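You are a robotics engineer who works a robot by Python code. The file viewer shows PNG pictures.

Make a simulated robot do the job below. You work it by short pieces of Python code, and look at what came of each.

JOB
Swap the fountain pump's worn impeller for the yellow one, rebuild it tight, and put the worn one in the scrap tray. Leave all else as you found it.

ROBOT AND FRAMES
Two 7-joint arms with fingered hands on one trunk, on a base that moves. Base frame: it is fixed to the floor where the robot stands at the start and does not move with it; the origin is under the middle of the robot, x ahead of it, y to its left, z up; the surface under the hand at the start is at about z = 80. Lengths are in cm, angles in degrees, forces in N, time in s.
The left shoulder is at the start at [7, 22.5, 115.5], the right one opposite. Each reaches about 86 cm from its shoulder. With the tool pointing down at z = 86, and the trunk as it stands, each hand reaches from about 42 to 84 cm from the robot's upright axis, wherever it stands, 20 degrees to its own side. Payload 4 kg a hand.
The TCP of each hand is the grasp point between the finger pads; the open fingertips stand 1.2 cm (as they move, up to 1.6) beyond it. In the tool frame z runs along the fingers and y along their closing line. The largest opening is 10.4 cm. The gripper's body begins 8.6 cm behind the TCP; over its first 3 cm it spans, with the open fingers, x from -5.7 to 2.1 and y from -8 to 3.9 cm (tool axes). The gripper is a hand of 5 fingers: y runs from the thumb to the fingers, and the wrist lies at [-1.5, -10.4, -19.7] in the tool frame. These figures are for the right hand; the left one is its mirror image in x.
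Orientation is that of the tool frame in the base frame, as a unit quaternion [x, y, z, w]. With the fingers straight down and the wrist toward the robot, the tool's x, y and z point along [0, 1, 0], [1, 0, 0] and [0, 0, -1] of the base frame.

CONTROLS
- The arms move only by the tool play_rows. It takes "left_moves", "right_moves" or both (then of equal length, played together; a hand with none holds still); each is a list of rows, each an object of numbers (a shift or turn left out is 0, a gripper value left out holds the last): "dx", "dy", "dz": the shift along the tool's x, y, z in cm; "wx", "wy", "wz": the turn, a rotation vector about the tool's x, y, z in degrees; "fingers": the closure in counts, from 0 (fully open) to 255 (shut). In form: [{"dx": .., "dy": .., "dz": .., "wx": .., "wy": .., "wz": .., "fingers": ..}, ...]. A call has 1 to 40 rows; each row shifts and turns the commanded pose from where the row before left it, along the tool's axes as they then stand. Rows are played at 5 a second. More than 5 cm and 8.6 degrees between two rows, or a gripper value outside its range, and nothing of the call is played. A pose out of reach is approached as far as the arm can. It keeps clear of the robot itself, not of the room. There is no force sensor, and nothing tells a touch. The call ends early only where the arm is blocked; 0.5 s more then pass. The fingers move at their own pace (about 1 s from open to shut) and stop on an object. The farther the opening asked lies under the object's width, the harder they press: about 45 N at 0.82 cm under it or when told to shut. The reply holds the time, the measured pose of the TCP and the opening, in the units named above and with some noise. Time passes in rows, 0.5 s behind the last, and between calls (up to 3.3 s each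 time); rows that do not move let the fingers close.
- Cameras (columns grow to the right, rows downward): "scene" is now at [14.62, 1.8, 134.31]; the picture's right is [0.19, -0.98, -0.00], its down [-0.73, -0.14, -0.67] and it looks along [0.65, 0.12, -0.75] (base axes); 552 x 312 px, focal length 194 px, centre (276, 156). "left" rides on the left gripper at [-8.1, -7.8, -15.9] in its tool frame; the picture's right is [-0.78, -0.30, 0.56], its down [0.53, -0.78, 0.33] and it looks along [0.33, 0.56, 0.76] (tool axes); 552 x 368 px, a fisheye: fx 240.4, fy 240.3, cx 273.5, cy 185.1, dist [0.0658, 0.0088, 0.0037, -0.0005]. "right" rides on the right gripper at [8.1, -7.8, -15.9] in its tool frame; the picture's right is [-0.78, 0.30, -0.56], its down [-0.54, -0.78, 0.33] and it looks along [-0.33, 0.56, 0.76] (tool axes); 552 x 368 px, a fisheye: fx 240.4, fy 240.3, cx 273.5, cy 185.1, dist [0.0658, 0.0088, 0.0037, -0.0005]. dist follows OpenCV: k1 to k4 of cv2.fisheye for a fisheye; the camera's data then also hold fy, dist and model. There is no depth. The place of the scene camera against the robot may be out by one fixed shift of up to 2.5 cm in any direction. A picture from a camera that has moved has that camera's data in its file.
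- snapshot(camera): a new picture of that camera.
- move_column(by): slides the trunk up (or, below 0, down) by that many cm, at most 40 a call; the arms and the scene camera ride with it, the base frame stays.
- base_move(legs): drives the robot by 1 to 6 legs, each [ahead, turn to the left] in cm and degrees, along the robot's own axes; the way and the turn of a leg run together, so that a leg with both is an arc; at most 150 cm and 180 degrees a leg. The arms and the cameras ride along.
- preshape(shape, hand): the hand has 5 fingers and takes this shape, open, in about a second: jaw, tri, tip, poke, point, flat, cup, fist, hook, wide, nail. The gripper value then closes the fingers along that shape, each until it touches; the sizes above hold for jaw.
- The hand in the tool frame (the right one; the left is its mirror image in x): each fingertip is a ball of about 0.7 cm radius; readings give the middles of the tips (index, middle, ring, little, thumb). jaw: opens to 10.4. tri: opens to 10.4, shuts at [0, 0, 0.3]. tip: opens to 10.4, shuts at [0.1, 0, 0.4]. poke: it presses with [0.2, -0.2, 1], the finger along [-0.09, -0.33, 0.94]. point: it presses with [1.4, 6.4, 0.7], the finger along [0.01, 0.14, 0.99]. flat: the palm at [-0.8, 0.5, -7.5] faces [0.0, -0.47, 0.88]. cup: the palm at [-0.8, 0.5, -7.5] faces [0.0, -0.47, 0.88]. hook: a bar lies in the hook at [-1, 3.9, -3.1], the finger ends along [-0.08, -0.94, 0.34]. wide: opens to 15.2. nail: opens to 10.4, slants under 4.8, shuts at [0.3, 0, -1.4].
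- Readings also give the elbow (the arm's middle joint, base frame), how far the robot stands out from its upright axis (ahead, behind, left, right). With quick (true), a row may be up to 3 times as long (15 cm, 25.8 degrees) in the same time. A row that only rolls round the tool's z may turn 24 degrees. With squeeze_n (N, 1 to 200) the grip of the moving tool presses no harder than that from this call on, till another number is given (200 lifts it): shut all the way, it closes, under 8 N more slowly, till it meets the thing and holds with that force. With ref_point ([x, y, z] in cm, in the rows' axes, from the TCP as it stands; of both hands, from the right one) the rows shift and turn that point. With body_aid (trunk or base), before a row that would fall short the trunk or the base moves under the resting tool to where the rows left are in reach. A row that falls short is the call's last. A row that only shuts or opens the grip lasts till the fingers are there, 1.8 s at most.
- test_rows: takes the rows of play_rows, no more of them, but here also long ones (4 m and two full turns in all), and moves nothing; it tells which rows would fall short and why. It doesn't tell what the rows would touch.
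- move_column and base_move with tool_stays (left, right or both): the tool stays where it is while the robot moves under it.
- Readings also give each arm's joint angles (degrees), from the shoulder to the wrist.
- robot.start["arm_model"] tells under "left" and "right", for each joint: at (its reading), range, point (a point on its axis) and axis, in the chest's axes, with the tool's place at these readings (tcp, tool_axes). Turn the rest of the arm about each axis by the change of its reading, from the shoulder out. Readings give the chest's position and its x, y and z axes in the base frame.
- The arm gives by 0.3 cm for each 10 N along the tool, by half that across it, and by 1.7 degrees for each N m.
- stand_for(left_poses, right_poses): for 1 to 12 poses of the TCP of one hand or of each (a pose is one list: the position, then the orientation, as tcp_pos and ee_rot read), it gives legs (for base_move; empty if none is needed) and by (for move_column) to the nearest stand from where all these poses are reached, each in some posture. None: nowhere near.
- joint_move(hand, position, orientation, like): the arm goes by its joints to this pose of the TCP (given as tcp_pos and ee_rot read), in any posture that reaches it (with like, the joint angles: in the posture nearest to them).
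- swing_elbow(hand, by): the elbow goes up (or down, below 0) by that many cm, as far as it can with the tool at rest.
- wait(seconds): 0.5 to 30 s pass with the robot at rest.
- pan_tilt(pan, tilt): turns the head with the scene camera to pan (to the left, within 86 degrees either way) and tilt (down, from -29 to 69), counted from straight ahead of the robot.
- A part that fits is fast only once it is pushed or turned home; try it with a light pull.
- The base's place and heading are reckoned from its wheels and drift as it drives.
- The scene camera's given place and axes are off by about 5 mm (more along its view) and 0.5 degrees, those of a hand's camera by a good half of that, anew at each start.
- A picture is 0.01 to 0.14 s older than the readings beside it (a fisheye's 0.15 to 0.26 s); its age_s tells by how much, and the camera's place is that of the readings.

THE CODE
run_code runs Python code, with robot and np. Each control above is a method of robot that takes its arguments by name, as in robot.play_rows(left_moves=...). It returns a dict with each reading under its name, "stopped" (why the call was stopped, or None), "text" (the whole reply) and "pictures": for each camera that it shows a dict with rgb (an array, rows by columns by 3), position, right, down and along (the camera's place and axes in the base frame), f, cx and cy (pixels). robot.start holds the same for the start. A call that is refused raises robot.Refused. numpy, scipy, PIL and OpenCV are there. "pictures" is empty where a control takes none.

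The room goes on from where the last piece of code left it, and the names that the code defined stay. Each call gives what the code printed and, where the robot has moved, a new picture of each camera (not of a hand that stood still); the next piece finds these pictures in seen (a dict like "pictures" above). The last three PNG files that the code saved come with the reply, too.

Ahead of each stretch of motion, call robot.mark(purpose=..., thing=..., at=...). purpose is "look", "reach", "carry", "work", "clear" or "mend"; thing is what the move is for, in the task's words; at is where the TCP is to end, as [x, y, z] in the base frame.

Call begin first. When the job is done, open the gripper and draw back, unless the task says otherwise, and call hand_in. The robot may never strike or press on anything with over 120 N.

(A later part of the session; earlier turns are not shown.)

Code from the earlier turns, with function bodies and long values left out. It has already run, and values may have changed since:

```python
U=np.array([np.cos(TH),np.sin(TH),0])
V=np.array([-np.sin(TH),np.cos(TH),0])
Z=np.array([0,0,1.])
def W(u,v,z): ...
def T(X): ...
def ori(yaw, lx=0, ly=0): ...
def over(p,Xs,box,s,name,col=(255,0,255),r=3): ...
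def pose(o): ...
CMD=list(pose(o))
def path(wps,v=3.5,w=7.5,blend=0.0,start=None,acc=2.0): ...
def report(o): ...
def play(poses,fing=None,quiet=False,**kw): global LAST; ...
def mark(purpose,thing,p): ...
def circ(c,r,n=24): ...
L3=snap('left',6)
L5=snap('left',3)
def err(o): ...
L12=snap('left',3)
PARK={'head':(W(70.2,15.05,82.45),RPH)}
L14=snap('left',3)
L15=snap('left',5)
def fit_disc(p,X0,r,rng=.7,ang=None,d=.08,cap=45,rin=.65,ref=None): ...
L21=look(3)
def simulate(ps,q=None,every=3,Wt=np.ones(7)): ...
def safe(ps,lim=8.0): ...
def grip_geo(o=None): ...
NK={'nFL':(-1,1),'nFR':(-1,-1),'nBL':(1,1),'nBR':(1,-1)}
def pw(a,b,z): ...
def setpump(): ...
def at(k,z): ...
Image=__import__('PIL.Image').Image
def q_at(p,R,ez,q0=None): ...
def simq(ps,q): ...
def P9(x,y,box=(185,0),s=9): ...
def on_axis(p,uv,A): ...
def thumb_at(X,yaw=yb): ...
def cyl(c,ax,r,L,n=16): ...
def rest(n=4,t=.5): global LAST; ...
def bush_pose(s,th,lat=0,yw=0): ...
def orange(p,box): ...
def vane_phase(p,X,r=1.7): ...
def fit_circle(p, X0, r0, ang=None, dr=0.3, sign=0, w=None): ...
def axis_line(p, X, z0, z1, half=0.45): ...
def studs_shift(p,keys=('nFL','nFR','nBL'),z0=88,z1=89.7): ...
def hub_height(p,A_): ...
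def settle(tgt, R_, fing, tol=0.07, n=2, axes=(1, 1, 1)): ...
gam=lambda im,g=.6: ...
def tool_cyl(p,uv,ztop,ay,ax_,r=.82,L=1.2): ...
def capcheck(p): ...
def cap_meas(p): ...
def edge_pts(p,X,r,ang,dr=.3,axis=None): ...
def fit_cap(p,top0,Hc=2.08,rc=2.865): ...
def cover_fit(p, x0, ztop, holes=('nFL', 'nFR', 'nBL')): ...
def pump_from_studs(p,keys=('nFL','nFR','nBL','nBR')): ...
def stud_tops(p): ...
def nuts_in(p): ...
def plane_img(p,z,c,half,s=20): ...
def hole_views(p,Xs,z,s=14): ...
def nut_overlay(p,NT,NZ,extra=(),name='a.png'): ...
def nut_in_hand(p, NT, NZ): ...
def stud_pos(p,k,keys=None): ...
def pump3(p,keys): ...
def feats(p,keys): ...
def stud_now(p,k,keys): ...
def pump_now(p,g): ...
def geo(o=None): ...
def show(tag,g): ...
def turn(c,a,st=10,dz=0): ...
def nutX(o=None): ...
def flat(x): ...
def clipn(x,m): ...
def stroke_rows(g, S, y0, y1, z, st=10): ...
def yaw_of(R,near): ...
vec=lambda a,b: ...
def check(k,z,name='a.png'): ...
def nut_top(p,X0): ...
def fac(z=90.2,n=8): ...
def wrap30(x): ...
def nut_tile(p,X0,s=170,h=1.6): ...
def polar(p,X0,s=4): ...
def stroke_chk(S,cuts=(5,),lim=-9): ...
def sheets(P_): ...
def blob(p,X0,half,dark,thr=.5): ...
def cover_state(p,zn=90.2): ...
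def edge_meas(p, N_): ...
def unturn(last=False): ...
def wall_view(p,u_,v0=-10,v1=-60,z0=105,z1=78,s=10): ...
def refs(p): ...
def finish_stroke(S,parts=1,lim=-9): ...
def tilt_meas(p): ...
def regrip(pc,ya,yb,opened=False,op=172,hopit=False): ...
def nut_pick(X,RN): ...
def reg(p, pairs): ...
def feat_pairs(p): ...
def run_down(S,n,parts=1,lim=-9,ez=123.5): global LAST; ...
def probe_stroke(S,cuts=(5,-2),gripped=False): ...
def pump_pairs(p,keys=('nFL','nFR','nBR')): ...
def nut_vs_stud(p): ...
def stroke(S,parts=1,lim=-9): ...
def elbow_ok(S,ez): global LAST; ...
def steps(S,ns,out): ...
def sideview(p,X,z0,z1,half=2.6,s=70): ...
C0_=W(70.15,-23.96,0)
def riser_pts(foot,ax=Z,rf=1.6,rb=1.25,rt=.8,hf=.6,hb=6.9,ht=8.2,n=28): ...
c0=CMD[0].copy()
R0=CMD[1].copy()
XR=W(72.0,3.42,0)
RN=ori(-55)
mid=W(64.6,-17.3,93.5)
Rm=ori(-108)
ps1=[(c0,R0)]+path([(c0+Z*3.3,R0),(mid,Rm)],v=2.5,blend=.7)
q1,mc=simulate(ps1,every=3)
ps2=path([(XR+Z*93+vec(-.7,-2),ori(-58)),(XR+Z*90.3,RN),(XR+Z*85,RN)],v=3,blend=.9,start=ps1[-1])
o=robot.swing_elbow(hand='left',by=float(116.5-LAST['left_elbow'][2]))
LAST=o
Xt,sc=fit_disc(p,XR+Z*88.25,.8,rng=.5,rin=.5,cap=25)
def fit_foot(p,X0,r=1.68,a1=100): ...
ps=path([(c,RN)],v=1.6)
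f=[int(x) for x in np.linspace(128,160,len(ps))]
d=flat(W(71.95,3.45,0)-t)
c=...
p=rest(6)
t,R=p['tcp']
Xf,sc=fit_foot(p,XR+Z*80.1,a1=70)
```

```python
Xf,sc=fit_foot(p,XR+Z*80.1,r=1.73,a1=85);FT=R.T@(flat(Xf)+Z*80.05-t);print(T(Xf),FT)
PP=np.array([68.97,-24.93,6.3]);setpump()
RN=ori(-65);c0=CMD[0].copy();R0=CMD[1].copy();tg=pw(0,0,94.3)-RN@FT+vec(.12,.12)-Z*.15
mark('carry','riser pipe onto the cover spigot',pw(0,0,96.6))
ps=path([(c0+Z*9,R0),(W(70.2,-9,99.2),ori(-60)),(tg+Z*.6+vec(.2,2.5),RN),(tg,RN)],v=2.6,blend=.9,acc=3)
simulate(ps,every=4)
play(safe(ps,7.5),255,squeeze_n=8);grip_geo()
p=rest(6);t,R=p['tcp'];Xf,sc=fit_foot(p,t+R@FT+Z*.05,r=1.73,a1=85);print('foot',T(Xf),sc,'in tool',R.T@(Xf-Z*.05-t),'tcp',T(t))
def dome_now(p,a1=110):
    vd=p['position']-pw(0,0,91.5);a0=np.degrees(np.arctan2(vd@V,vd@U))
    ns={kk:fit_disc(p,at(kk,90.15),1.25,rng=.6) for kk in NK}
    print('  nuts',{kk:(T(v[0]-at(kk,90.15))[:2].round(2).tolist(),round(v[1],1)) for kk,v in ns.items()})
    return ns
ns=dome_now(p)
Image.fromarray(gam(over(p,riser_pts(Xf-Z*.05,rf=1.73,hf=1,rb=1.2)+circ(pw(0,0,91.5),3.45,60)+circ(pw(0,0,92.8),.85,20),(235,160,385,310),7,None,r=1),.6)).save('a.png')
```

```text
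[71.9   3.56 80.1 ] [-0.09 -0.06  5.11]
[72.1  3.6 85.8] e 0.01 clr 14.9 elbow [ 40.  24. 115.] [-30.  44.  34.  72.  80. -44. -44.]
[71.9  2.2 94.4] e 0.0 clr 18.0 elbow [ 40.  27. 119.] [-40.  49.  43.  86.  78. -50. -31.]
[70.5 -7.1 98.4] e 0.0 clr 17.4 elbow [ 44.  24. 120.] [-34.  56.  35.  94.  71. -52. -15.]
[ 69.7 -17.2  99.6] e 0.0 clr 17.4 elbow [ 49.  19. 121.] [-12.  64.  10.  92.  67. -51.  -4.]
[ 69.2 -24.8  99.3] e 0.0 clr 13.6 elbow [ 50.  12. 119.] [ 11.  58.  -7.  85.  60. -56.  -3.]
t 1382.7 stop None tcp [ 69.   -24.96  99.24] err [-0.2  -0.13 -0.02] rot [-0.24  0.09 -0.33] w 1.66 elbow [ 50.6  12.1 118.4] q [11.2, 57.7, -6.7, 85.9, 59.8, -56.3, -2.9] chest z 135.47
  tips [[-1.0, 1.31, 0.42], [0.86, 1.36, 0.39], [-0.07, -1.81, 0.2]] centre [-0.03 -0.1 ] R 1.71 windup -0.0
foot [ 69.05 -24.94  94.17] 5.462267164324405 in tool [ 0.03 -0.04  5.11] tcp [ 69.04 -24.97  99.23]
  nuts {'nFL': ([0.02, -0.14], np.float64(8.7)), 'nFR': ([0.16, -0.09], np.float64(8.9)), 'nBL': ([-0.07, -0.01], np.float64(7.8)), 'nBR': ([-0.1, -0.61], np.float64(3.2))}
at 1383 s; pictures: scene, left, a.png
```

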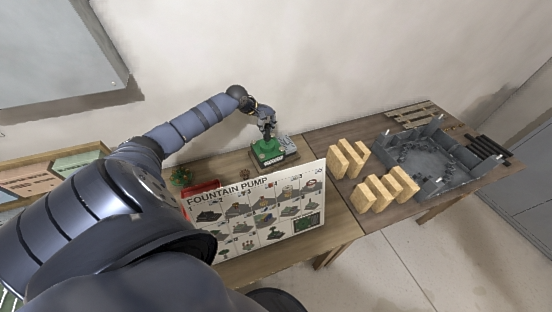

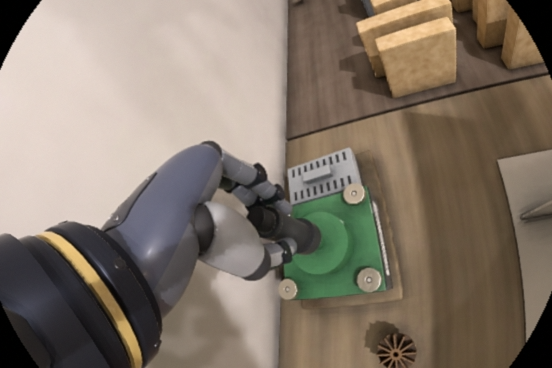

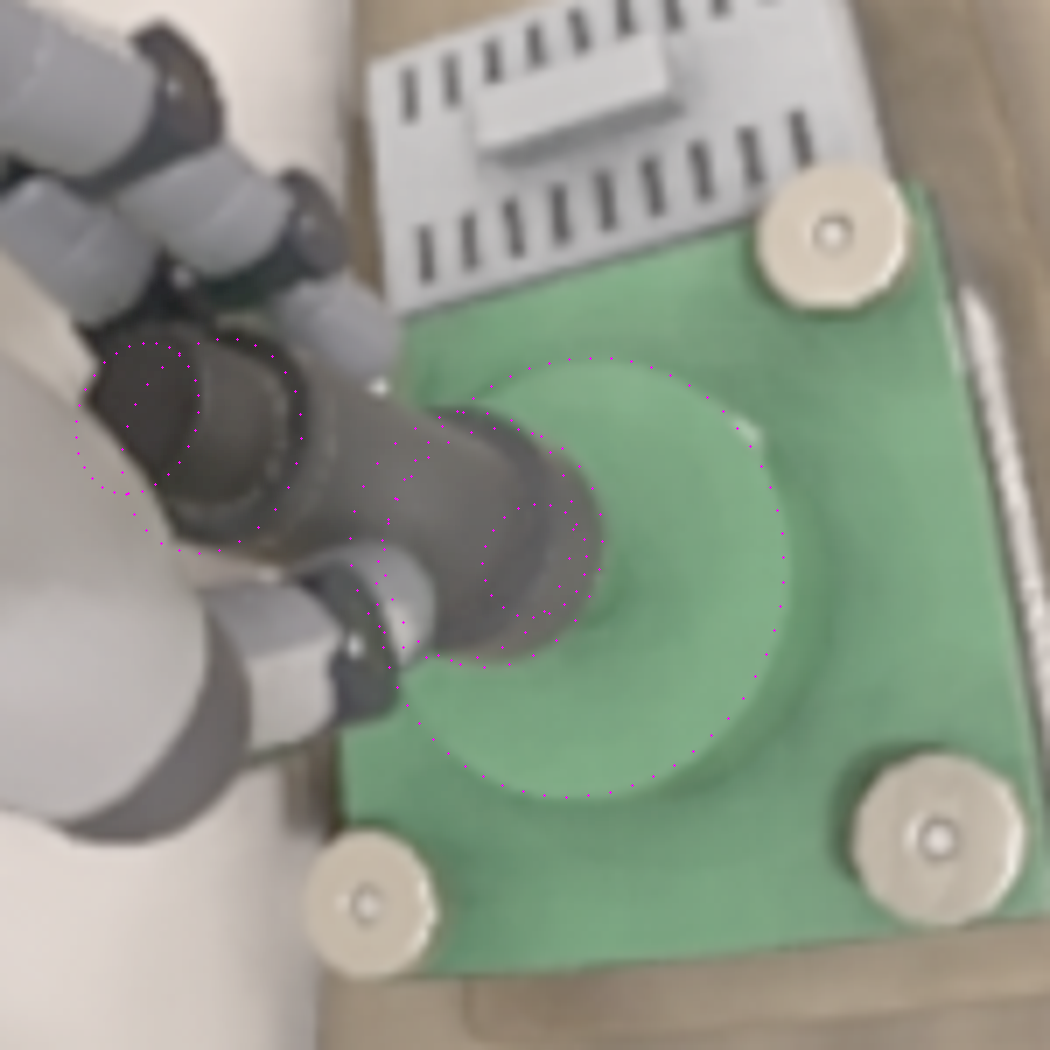

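```python
FT=R.T@(Xf-Z*.05-t)
def riser_state(p,name='a.png'):
    t,R=p['tcp'];Xf,sc=fit_foot(p,t+R@FT+Z*.05,r=1.73,a1=85)
    vd=p['position']-pw(0,0,91.5);a0=np.degrees(np.arctan2(vd@V,vd@U));dm,s2=fit_disc(p,pw(0,0,91.5),3.45,rng=.4,ang=a0+np.arange(-100,101,5.),d=.1,rin=.9,cap=80)
    print('foot',T(Xf-Z*.05),round(sc,1),'in tool',R.T@(Xf-Z*.05-t),'dome',T(dm),round(s2,1),'tcp',T(t),'err',err(LAST))
    Image.fromarray(gam(over(p,riser_pts(t+R@FT,R@[0,0,-1.],rf=1.73,hf=1,rb=1.2)+circ(dm,3.45,60),(240,180,360,290),9,None,r=1),.6)).save(name);return Xf-Z*.05,dm
riser_state(p)
c=CMD[0]+vec(-.08,.0)-Z*1.85
ps=path([(c+Z*.9,RN)],v=.6)[:-1];ps+=path([(c,RN)],v=.35,start=ps[-1],acc=1)
play(safe(ps,7.5),255,squeeze_n=8);grip_geo();p=rest(6);riser_state(p);
```

```text
foot [ 69.04 -24.94  94.12] 5.5 in tool [ 0.03 -0.04  5.11] dome [ 68.87 -24.87  91.5 ] 5.9 tcp [ 69.04 -24.97  99.23] err [-0.16 -0.14 -0.03]
t 1384.8 stop None tcp [ 69.   -24.84  97.52] err [-0.12 -0.02  0.11] rot [-0.24  0.09 -0.22] w 1.69 elbow [ 49.7  11.8 117.7] q [10.6, 56.4, -7.2, 84.1, 59.4, -54.3, -4.3] chest z 135.47
  tips [[-0.9, 1.44, 0.39], [0.92, 1.33, 0.32], [-0.07, -1.81, 0.2]] centre [-0.08 -0.08] R 1.73 windup -1.0
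foot [ 68.97 -24.86  92.42] 5.4 in tool [-0.02 -0.03  5.11] dome [ 68.87 -24.86  91.5 ] 5.3 tcp [ 69.   -24.86  97.53] err [-0.12 -0.03  0.12]
at 1385 s; pictures: scene, left, a.png
```

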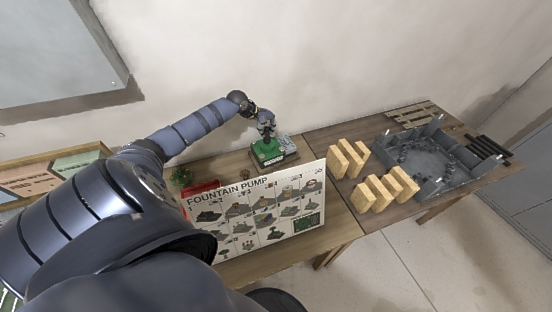

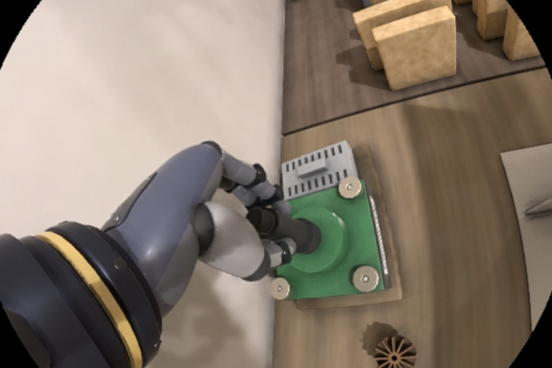

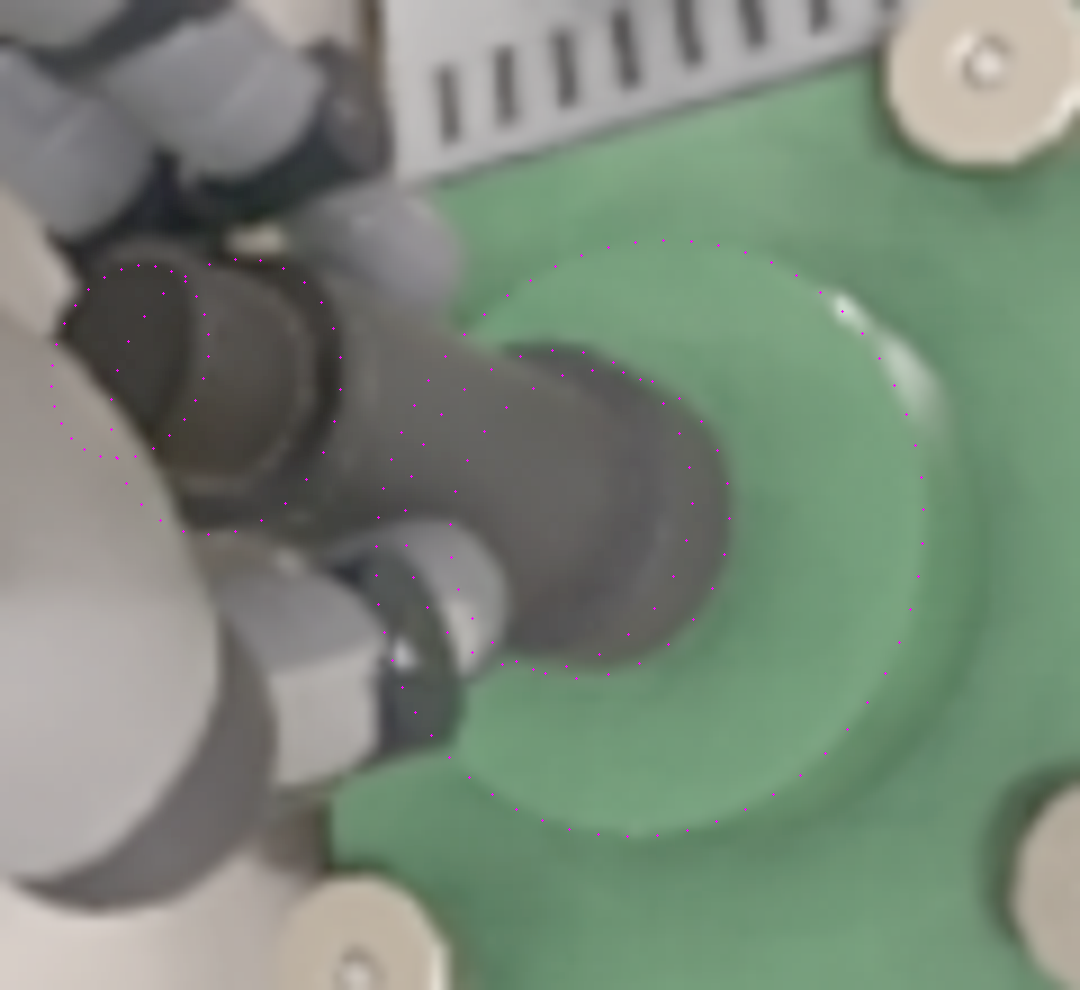

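```python
print('ref seated');_=fit_foot(L21,C0_+Z*91.55,r=1.73,a1=85);vd=L21['position']-C0_;a0=np.degrees(np.arctan2(vd@V,vd@U));dm,s2=fit_disc(L21,C0_+Z*91.5,3.45,rng=.5,ang=a0+np.arange(-100,101,5.),d=.1,rin=.9,cap=80);print(T(_[0]),T(dm),T(_[0]-dm))
mark('work','press the riser pipe home',pw(0,0,96.6))
c=CMD[0]+vec(-.06,0)-Z*1.45
play(safe(path([(c,RN)],v=.3),7.5),255,squeeze_n=12);grip_geo();p=rest(6);riser_state(p)
Xs,_=fit_foot(p,pw(0,0,91.55),r=1.73,a1=85);print('foot if seated',T(Xs))
```

```text
ref seated
[ 70.18 -24.19  91.55] [ 70.12 -24.19  91.5 ] [ 0.06 -0.    0.05]
t 1386.7 stop None tcp [ 69.01 -24.94  96.63] err [-0.05 -0.12  0.67] rot [-0.32 -0.26 -0.22] w 1.73 elbow [ 49.6  11.7 117.2] q [10.3, 55.5, -7.5, 83.1, 58.9, -52.9, -5.0] chest z 135.46
  tips [[-0.83, 1.46, 0.43], [0.92, 1.25, 0.43], [-0.03, -1.75, 0.17]] centre [-0.13 -0.07] R 1.68 windup -1.0
foot [ 69.05 -25.    91.47] 5.9 in tool [-0.    0.    5.11] dome [ 68.92 -24.99  91.5 ] 5.0 tcp [ 69.03 -24.96  96.58] err [-0.03 -0.14  0.62]
foot if seated [ 69.04 -24.99  91.55]
at 1387 s; pictures: scene, left, a.png
```

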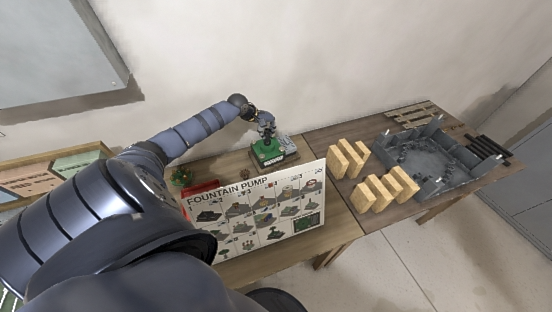

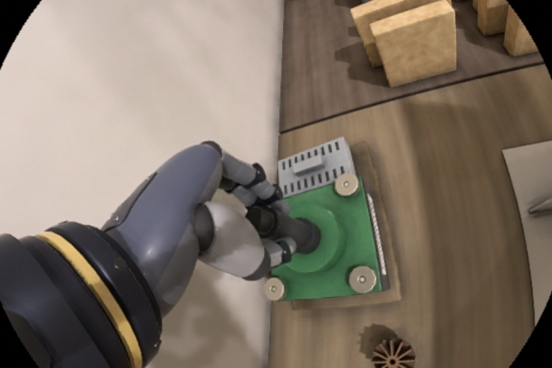

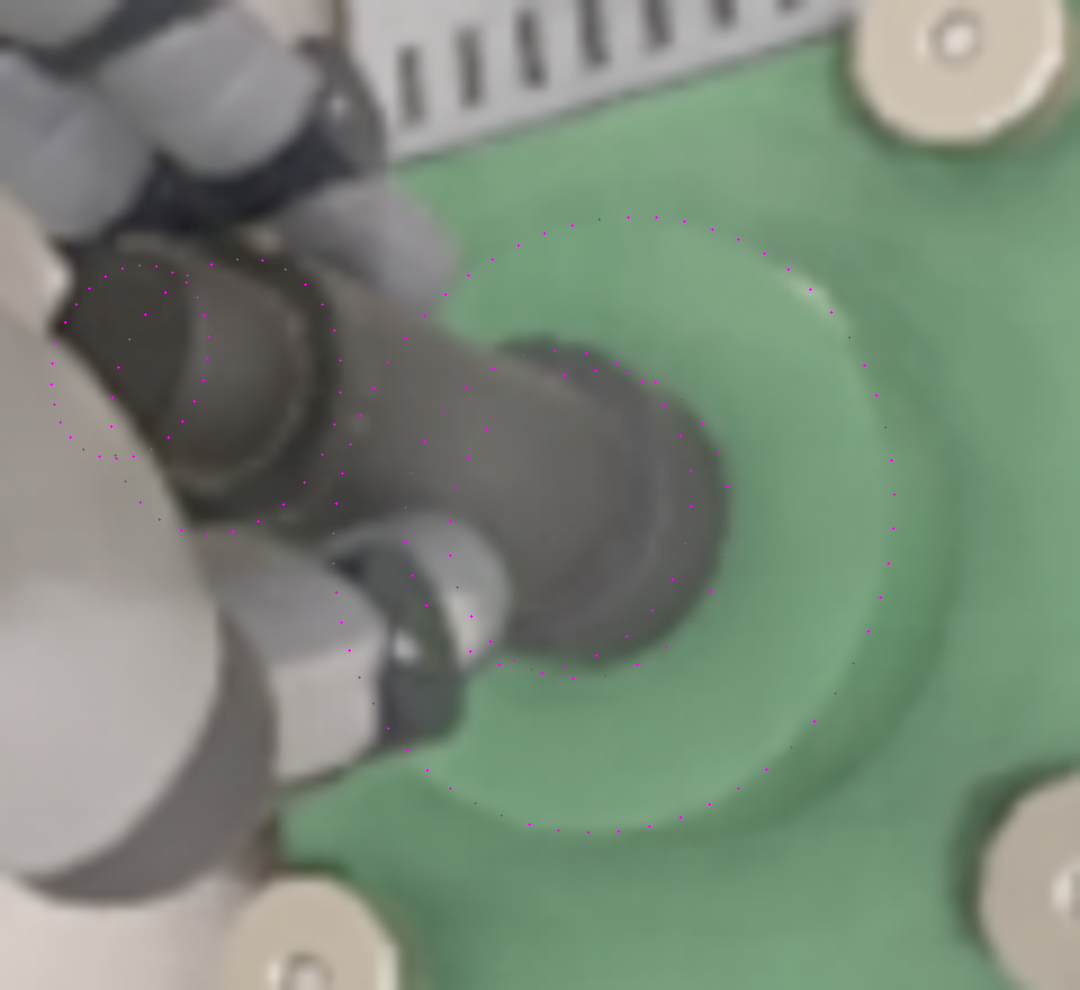

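```python
c=CMD[0]-Z*.5
play(safe(path([(c,RN)],v=.25),7.5),255,squeeze_n=14);grip_geo();p=rest(6);pa_=p;riser_state(p,'a.png')
Xs,_=fit_foot(p,pw(0,0,91.55),r=1.73,a1=85);print('foot if seated',T(Xs))
z0=pose(LAST)[0][2]
mark('work','light pull on the riser pipe',pw(0,0,96.7))
c=c.copy();c[2]=z0-.1+.55
play(safe(path([(c,RN)],v=.5),7.5),255);grip_geo();p=rest(6);pb_=p;riser_state(p,'b.png')
Xs,_=fit_foot(p,pw(0,0,91.55),r=1.73,a1=85);print('foot if seated',T(Xs))
```

```text
t 1388.0 stop None tcp [ 68.97 -24.93  96.42] err [-0.09 -0.1   0.96] rot [-0.43 -0.27  0.04] w 1.69 elbow [ 49.6  11.5 117. ] q [10.5, 55.2, -7.7, 82.8, 58.5, -52.6, -4.9] chest z 135.37
  tips [[-0.93, 1.29, 0.37], [0.83, 1.31, 0.26], [-0.03, -1.75, 0.17]] centre [-0.03 -0.1 ] R 1.65 windup 0.0
foot [ 68.99 -24.97  91.3 ] 5.8 in tool [-0.    0.01  5.11] dome [ 68.83 -24.93  91.5 ] 5.0 tcp [ 68.96 -24.93  96.41] err [-0.1  -0.1   0.95]
foot if seated [ 68.91 -24.94  91.55]
t 1389.7 stop None tcp [ 69.12 -24.89  96.59] err [ 0.06 -0.07 -0.27] rot [ 0.22  0.14 -0.22] w 1.69 elbow [ 49.8  11.8 117.4] q [10.4, 55.8, -7.6, 83.6, 58.7, -53.7, -4.3] chest z 135.52
  tips [[-0.81, 1.37, 0.37], [0.99, 1.34, 0.36], [-0.03, -1.75, 0.17]] centre [ 0.07 -0.07] R 1.68 windup -2.0
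foot [ 69.1  -24.94  91.49] 6.1 in tool [-0.05  0.05  5.11] dome [ 69.01 -24.93  91.5 ] 5.1 tcp [ 69.13 -24.9   96.6 ] err [ 0.07 -0.07 -0.26]
foot if seated [ 69.09 -24.93  91.55]
at 1390 s; pictures: scene, a.png, b.png
```

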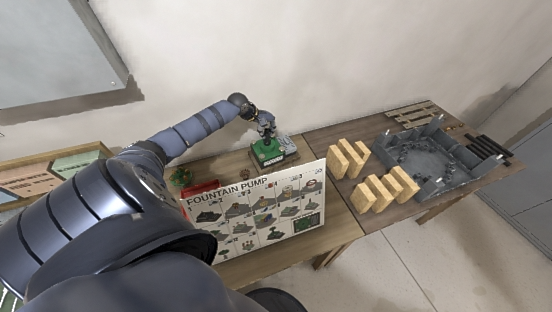

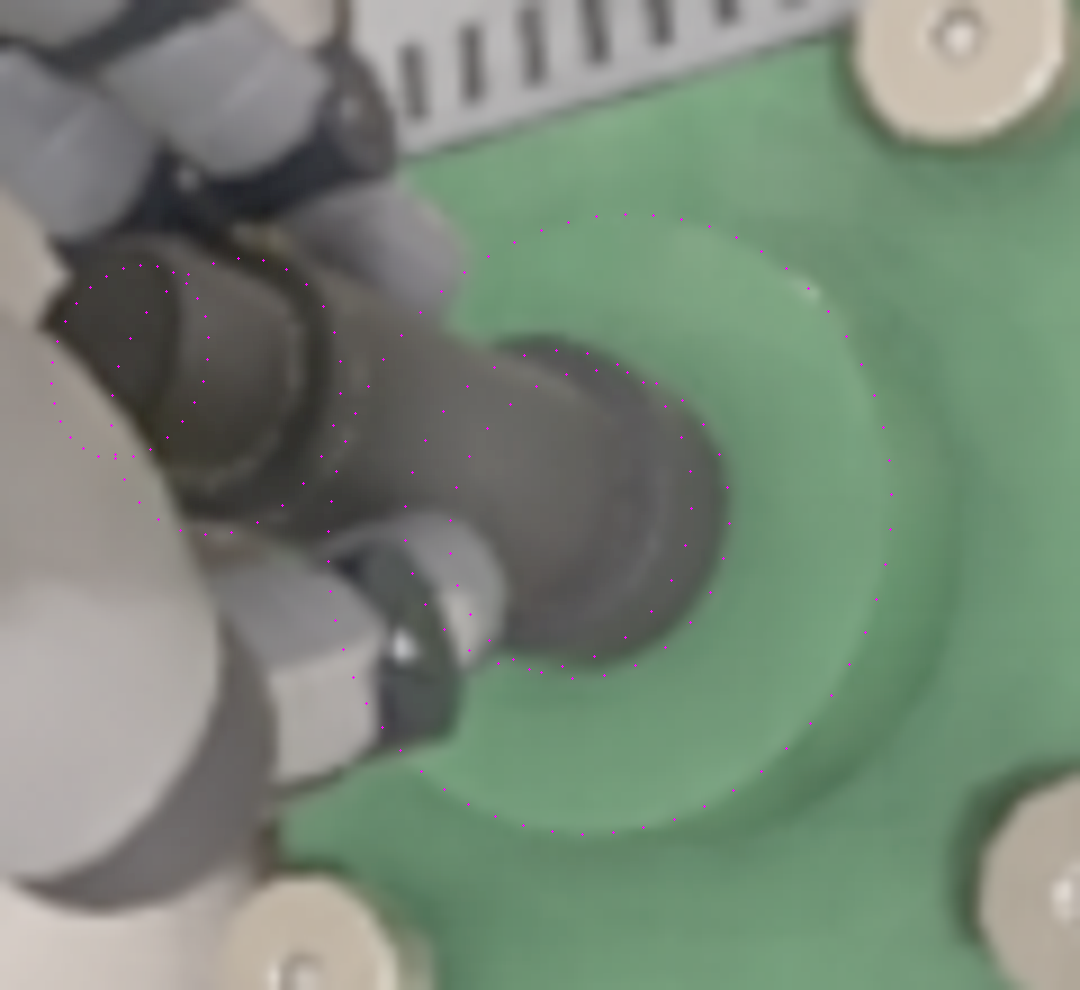

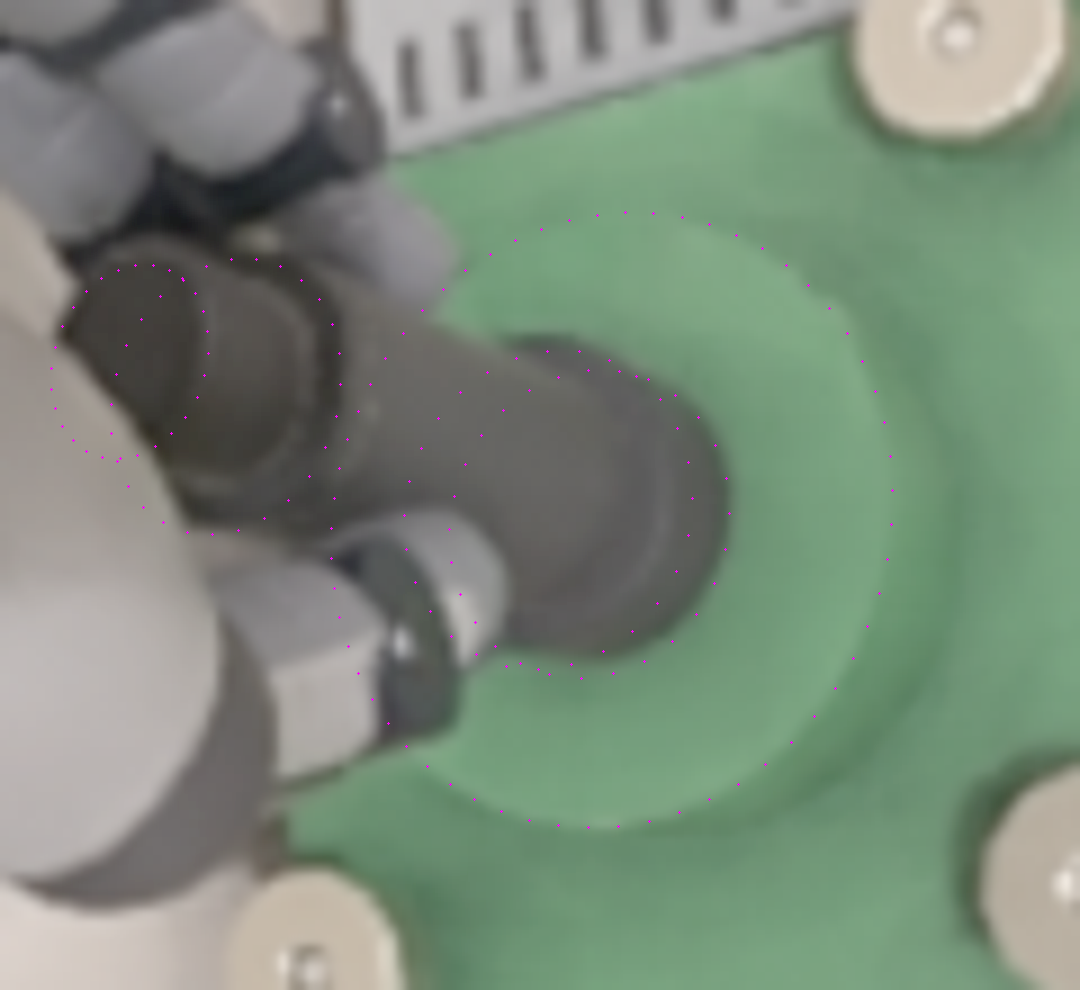

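```python
HP=W(70.2,15.05,0)
def head_pts(c,ax=Z,r=4.5,n=48): # c: middle of the disc's top face
    return circ(c,r,n)+circ(c-Z*.8,r,n)+circ(c+Z*2.6,.85,16)
ims=[np.array(over(L3,head_pts(C0_+W(0,-.2,0)-W(0,0,0)+Z*101.1),(245,175,355,295),7,None,r=1)),np.array(over(L14,head_pts(HP+Z*82.75),(255,200,365,320),7,None,r=1))]
Image.fromarray(gam(np.hstack(ims),.6)).save('a.png')
ims=[np.array(over(L5,head_pts(C0_+W(0,-.2,0)-W(0,0,0)+Z*101.1),(205,150,355,310),5,None,r=1)),np.array(over(L12,head_pts(HP+Z*82.75),(205,150,355,310),5,None,r=1))]
Image.fromarray(gam(np.hstack(ims),.6)).save('b.png')
print(yaw_of(PARK['head'][1],0))
```

```text
-50.00000000000001
at 1390 s; pictures: a.png, b.png
```

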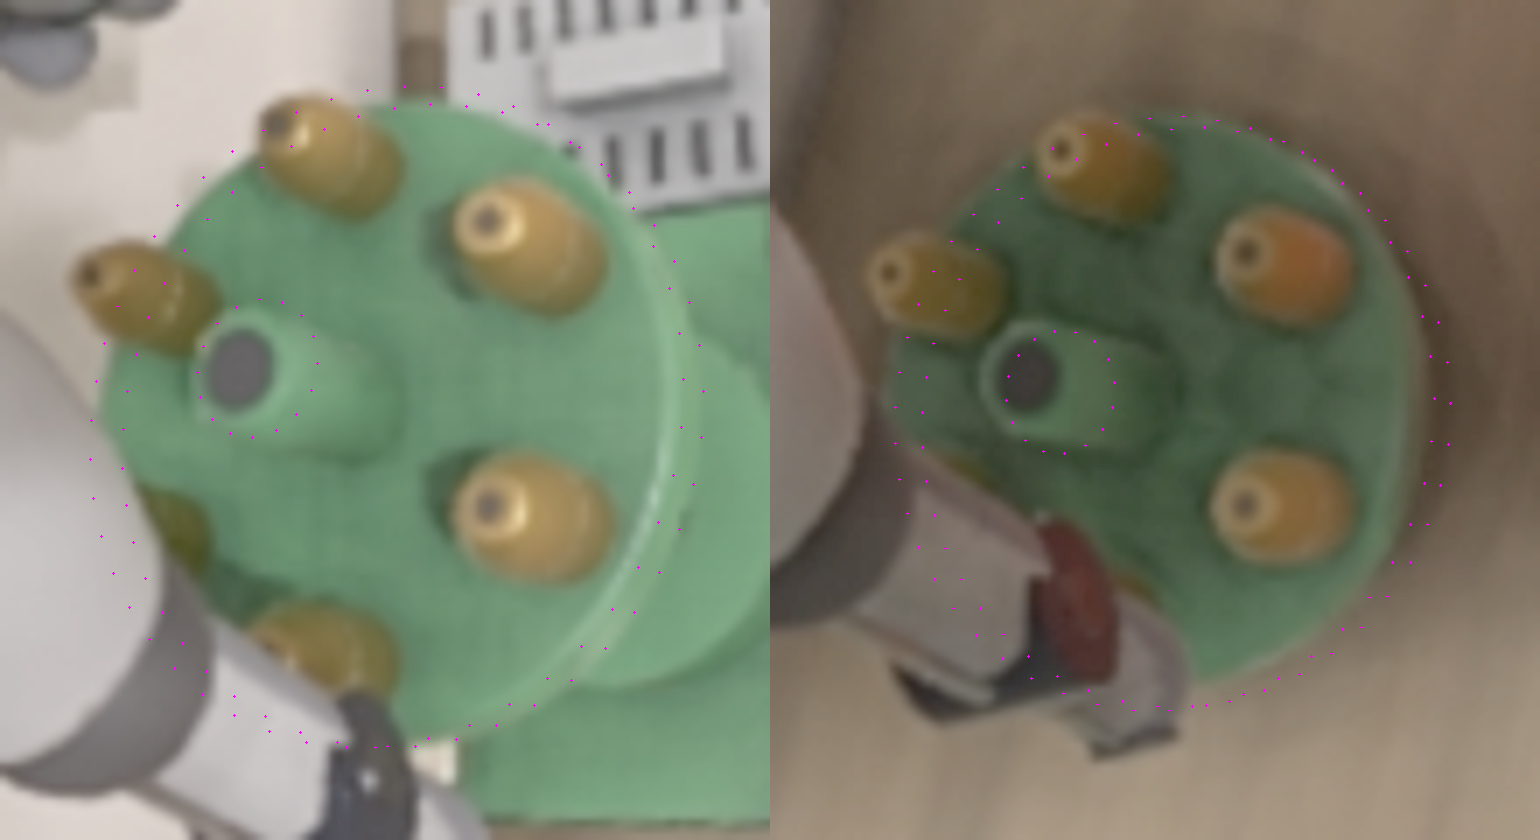

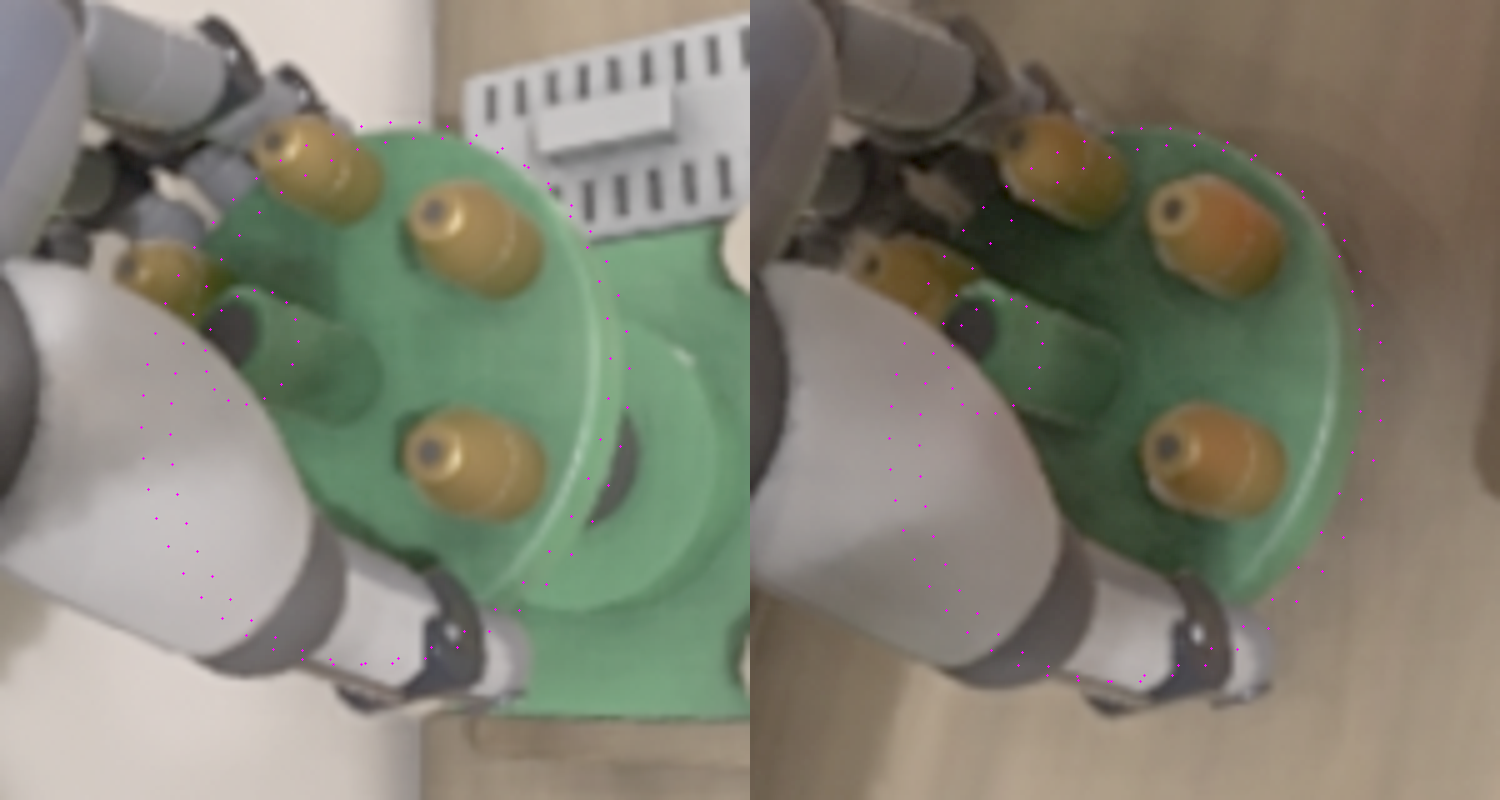

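```python
mark('clear','riser pipe',pw(0,0,102.4))
c0=CMD[0].copy();c0[2]=96.5
ps=[(c0,RN),(c0,RN)]+path([(c0+Z*5.9,RN)],v=2.2,start=(c0,RN))
play(safe(ps,7.5),[140,140]+[int(x) for x in np.linspace(130,40,len(ps)-2)])
p=rest(6);pRs=p
Xt,sc=fit_disc(p,pw(0,0,99.7),.8,rng=.5,rin=.5,cap=25);Xs,_=fit_foot(p,pw(0,0,91.55),r=1.73,a1=85)
vd=p['position']-Xs;a0=np.degrees(np.arctan2(vd@V,vd@U));dm,s2=fit_disc(p,pw(0,0,91.5),3.45,rng=.4,ang=a0+np.arange(-100,101,5.),d=.1,rin=.9,cap=80);print('top',T(Xt),'foot',T(Xs),'dome',T(dm))
Xt0,sc=fit_disc(L15,C0_+Z*99.7,.8,rng=.5,rin=.5,cap=25);Xs0,_=fit_foot(L15,C0_+Z*91.55,r=1.73,a1=85);dm0,s2=fit_disc(L15,C0_+Z*91.5,3.45,rng=.5,ang=a0+np.arange(-100,101,5.),d=.1,rin=.9,cap=80);print('orig top',T(Xt0),'foot',T(Xs0),'dome',T(dm0))
Image.fromarray(gam(np.hstack([np.array(over(q,[],(240,160,390,320),5,None)) for q in (L15,p)]),.6)).save('a.png')
RH=ori(-50);ps=path([(W(70,-13,102),ori(-60)),(HP+Z*94+vec(0,-3),RH),(HP+Z*87.5,RH),(HP+Z*82.5,RH)],v=3.2,blend=1);q1,mc=simulate(ps,every=3)
ps3=path([(HP+Z*92,RH),(W(70,-8,104),ori(-57)),(pw(0,0,104.5),ori(-60)),(pw(0,0,100.5),ori(-60))],v=3,blend=.9,start=ps[-1]);print(simulate(ps3,q1,every=3)[1])
```

```text
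t 1391.9 stop None tcp [ 68.93 -24.78 102.58] err [-0.13  0.05  0.18] rot [ 0.01 -0.11 -0.07] w 8.95 elbow [ 51.1  12.6 119.7] q [11.7, 60.3, -5.3, 89.1, 60.9, -59.7, -0.7] chest z 135.43
top [ 69.16 -25.    99.7 ] foot [ 69.03 -24.94  91.55] dome [ 68.96 -24.92  91.5 ]
orig top [ 70.16 -24.38  99.7 ] foot [ 70.25 -24.14  91.55] dome [ 70.18 -24.15  91.5 ]
[ 69.2 -23.3 102.3] e 0.0 clr 15.5 elbow [ 51.  14. 120.] [  8.  62.  -3.  90.  62. -58.  -1.]
[ 69.9 -13.9 101.9] e 0.02 clr 18.5 elbow [ 48.  21. 122.] [-23.  64.  24.  96.  68. -54.  -3.]
[70.1 -4.8 99.4] e 0.0 clr 17.7 elbow [ 43.  26. 120.] [-37.  53.  41.  97.  70. -55. -14.]
[70.1  4.2 96.5] e 0.0 clr 18.7 elbow [ 38.  28. 119.] [-44.  45.  50.  93.  75. -53. -27.]
[70.2 12.3 92.7] e 0.01 clr 20.4 elbow [ 35.  29. 118.] [-46.  39.  54.  83.  82. -52. -42.]
[70.2 15.  84.1] e 0.0 clr 18.3 elbow [ 35.  26. 114.] [-36.  37.  48.  66.  86. -49. -59.]
[70.2 15.  82.5] e 0.0 clr 17.7 elbow [ 36.  25. 114.] [-34.  37.  46.  63.  87. -48. -62.]
[70.2 15.  84. ] e 0.0 clr 18.3 elbow [ 35.  26. 114.] [-36.  37.  48.  66.  86. -48. -59.]
[70.2 13.9 92.2] e 0.0 clr 21.0 elbow [ 35.  29. 118.] [-47.  39.  55.  81.  84. -52. -45.]
[70.1  6.3 96.5] e 0.01 clr 19.7 elbow [ 37.  29. 119.] [-47.  44.  52.  92.  78. -53. -30.]
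[ 70.1  -1.6 100.6] e 0.0 clr 19.2 elbow [ 41.  27. 121.] [-44.  51.  48.  98.  72. -55. -15.]
[ 69.9  -9.7 104. ] e 0.0 clr 20.1 elbow [ 46.  24. 123.] [-37.  62.  39. 100.  70. -56.  -3.]
[ 69.4 -18.5 104.3] e 0.0 clr 23.0 elbow [ 52.  19. 128.] [-16.  78.   7.  97.  70. -46.  12.]
[ 69.  -24.9 102. ] e 0.0 clr 17.1 elbow [ 52.  13. 122.] [ 14.  65. -14.  90.  60. -54.  11.]
[ 69.  -24.9 100.5] e 0.0 clr 16.5 elbow [ 52.  13. 121.] [ 13.  64. -15.  89.  59. -53.  10.]
16.50369086333447
at 1392 s; pictures: scene, left, a.png
```

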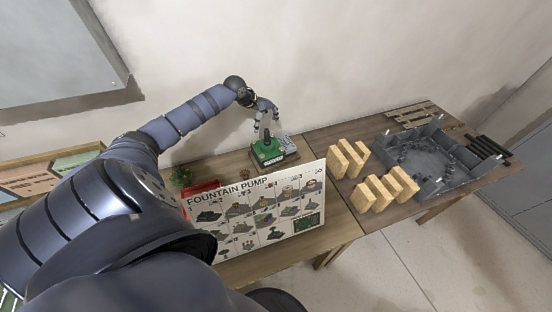

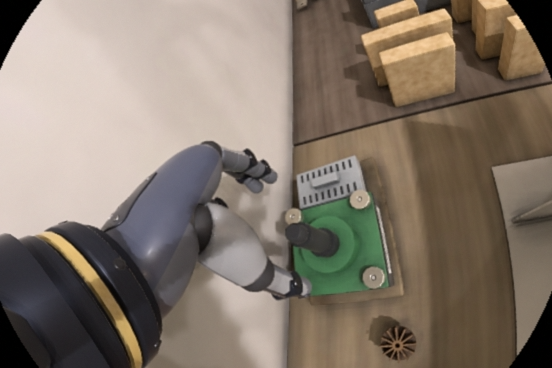

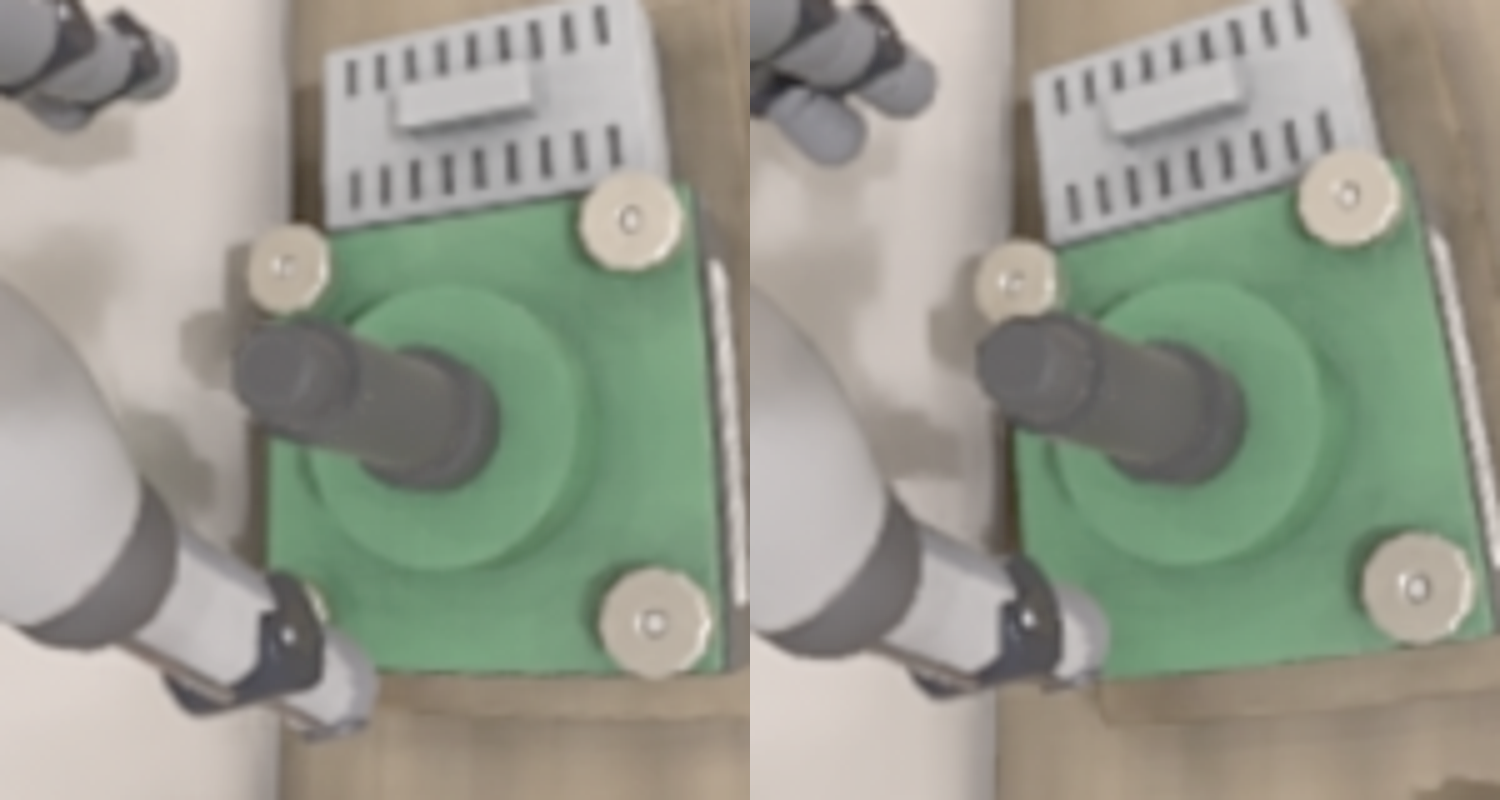

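```python
mark('reach','spray head',HP+Z*82.45)
o=robot.preshape(shape='jaw',hand='left');LAST=o;report(o)
ps=path([(W(70,-13,102),ori(-60)),(HP+Z*94+vec(0,-3),RH),(HP+Z*87+vec(.2,0),RH)],v=3.2,blend=1)
play(safe(ps,7.5),0)
p=rest(6);t,R=p['tcp'];print(LAST['left_fingertips'])
def head_fit(p,c):
    # c: guess of the middle of the disc's top face
    h,s1=fit_disc(p,c+Z*2.6,.55,rng=.8,d=.08,rin=.3,cap=60)
    vd=p['position']-c;a0=np.degrees(np.arctan2(vd@V,vd@U));r_,s2=fit_disc(p,c-Z*.8,4.37,rng=.6,ang=a0+np.arange(-45,86,4.),d=.1,rin=.97,cap=120)
    return h,r_
for nm,q,c_ in (('L3',L3,C0_+Z*101.1),('L5',L5,C0_+Z*101.1),('L14',L14,HP+Z*82.75),('now',p,HP+Z*82.75)):
    h,r_=head_fit(q,c_);print(nm,T(h),T(r_))
print('tcp',T(t))
Image.fromarray(gam(over(p,head_pts(flat(r_)+Z*82.75,r=4.37),(215,160,375,330),6,None,r=1),.6)).save('a.png')
```

```text
t 1393.3 stop None tcp [ 68.95 -24.79 102.53] err [-0.11  0.03  0.13] rot [-0.01  0.11 -0.07] w 9.82 elbow [ 51.1  12.6 119.7] q [11.7, 60.2, -5.3, 89.0, 61.0, -59.7, -0.8] chest z 135.43
t 1397.0 stop None tcp [70.46 14.84 87.29] err [ 0.06 -0.21  0.29] rot [ 0.16 -0.2  -0.27] w 9.81 elbow [ 34.9  27.3 115.2] q [-40.0, 37.1, 51.4, 72.2, 84.3, -51.2, -54.3] chest z 135.43
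[[-0.58, 5.66, 0.32], [1.09, 5.98, 0.41], [2.65, 6.0, -0.06], [4.34, 5.63, -1.99], [0.0, -5.94, 0.22]]
L3 [ 70.38 -24.14 103.7 ] [ 70.53 -24.32 100.3 ]
L5 [ 70.52 -24.55 103.7 ] [ 70.67 -24.48 100.3 ]
L14 [70.75 14.98 85.35] [70.48 14.88 81.95]
now [69.76 14.97 85.35] [70.65 14.92 81.95]
tcp [70.47 14.85 87.27]
at 1397 s; pictures: scene, left, a.png
```

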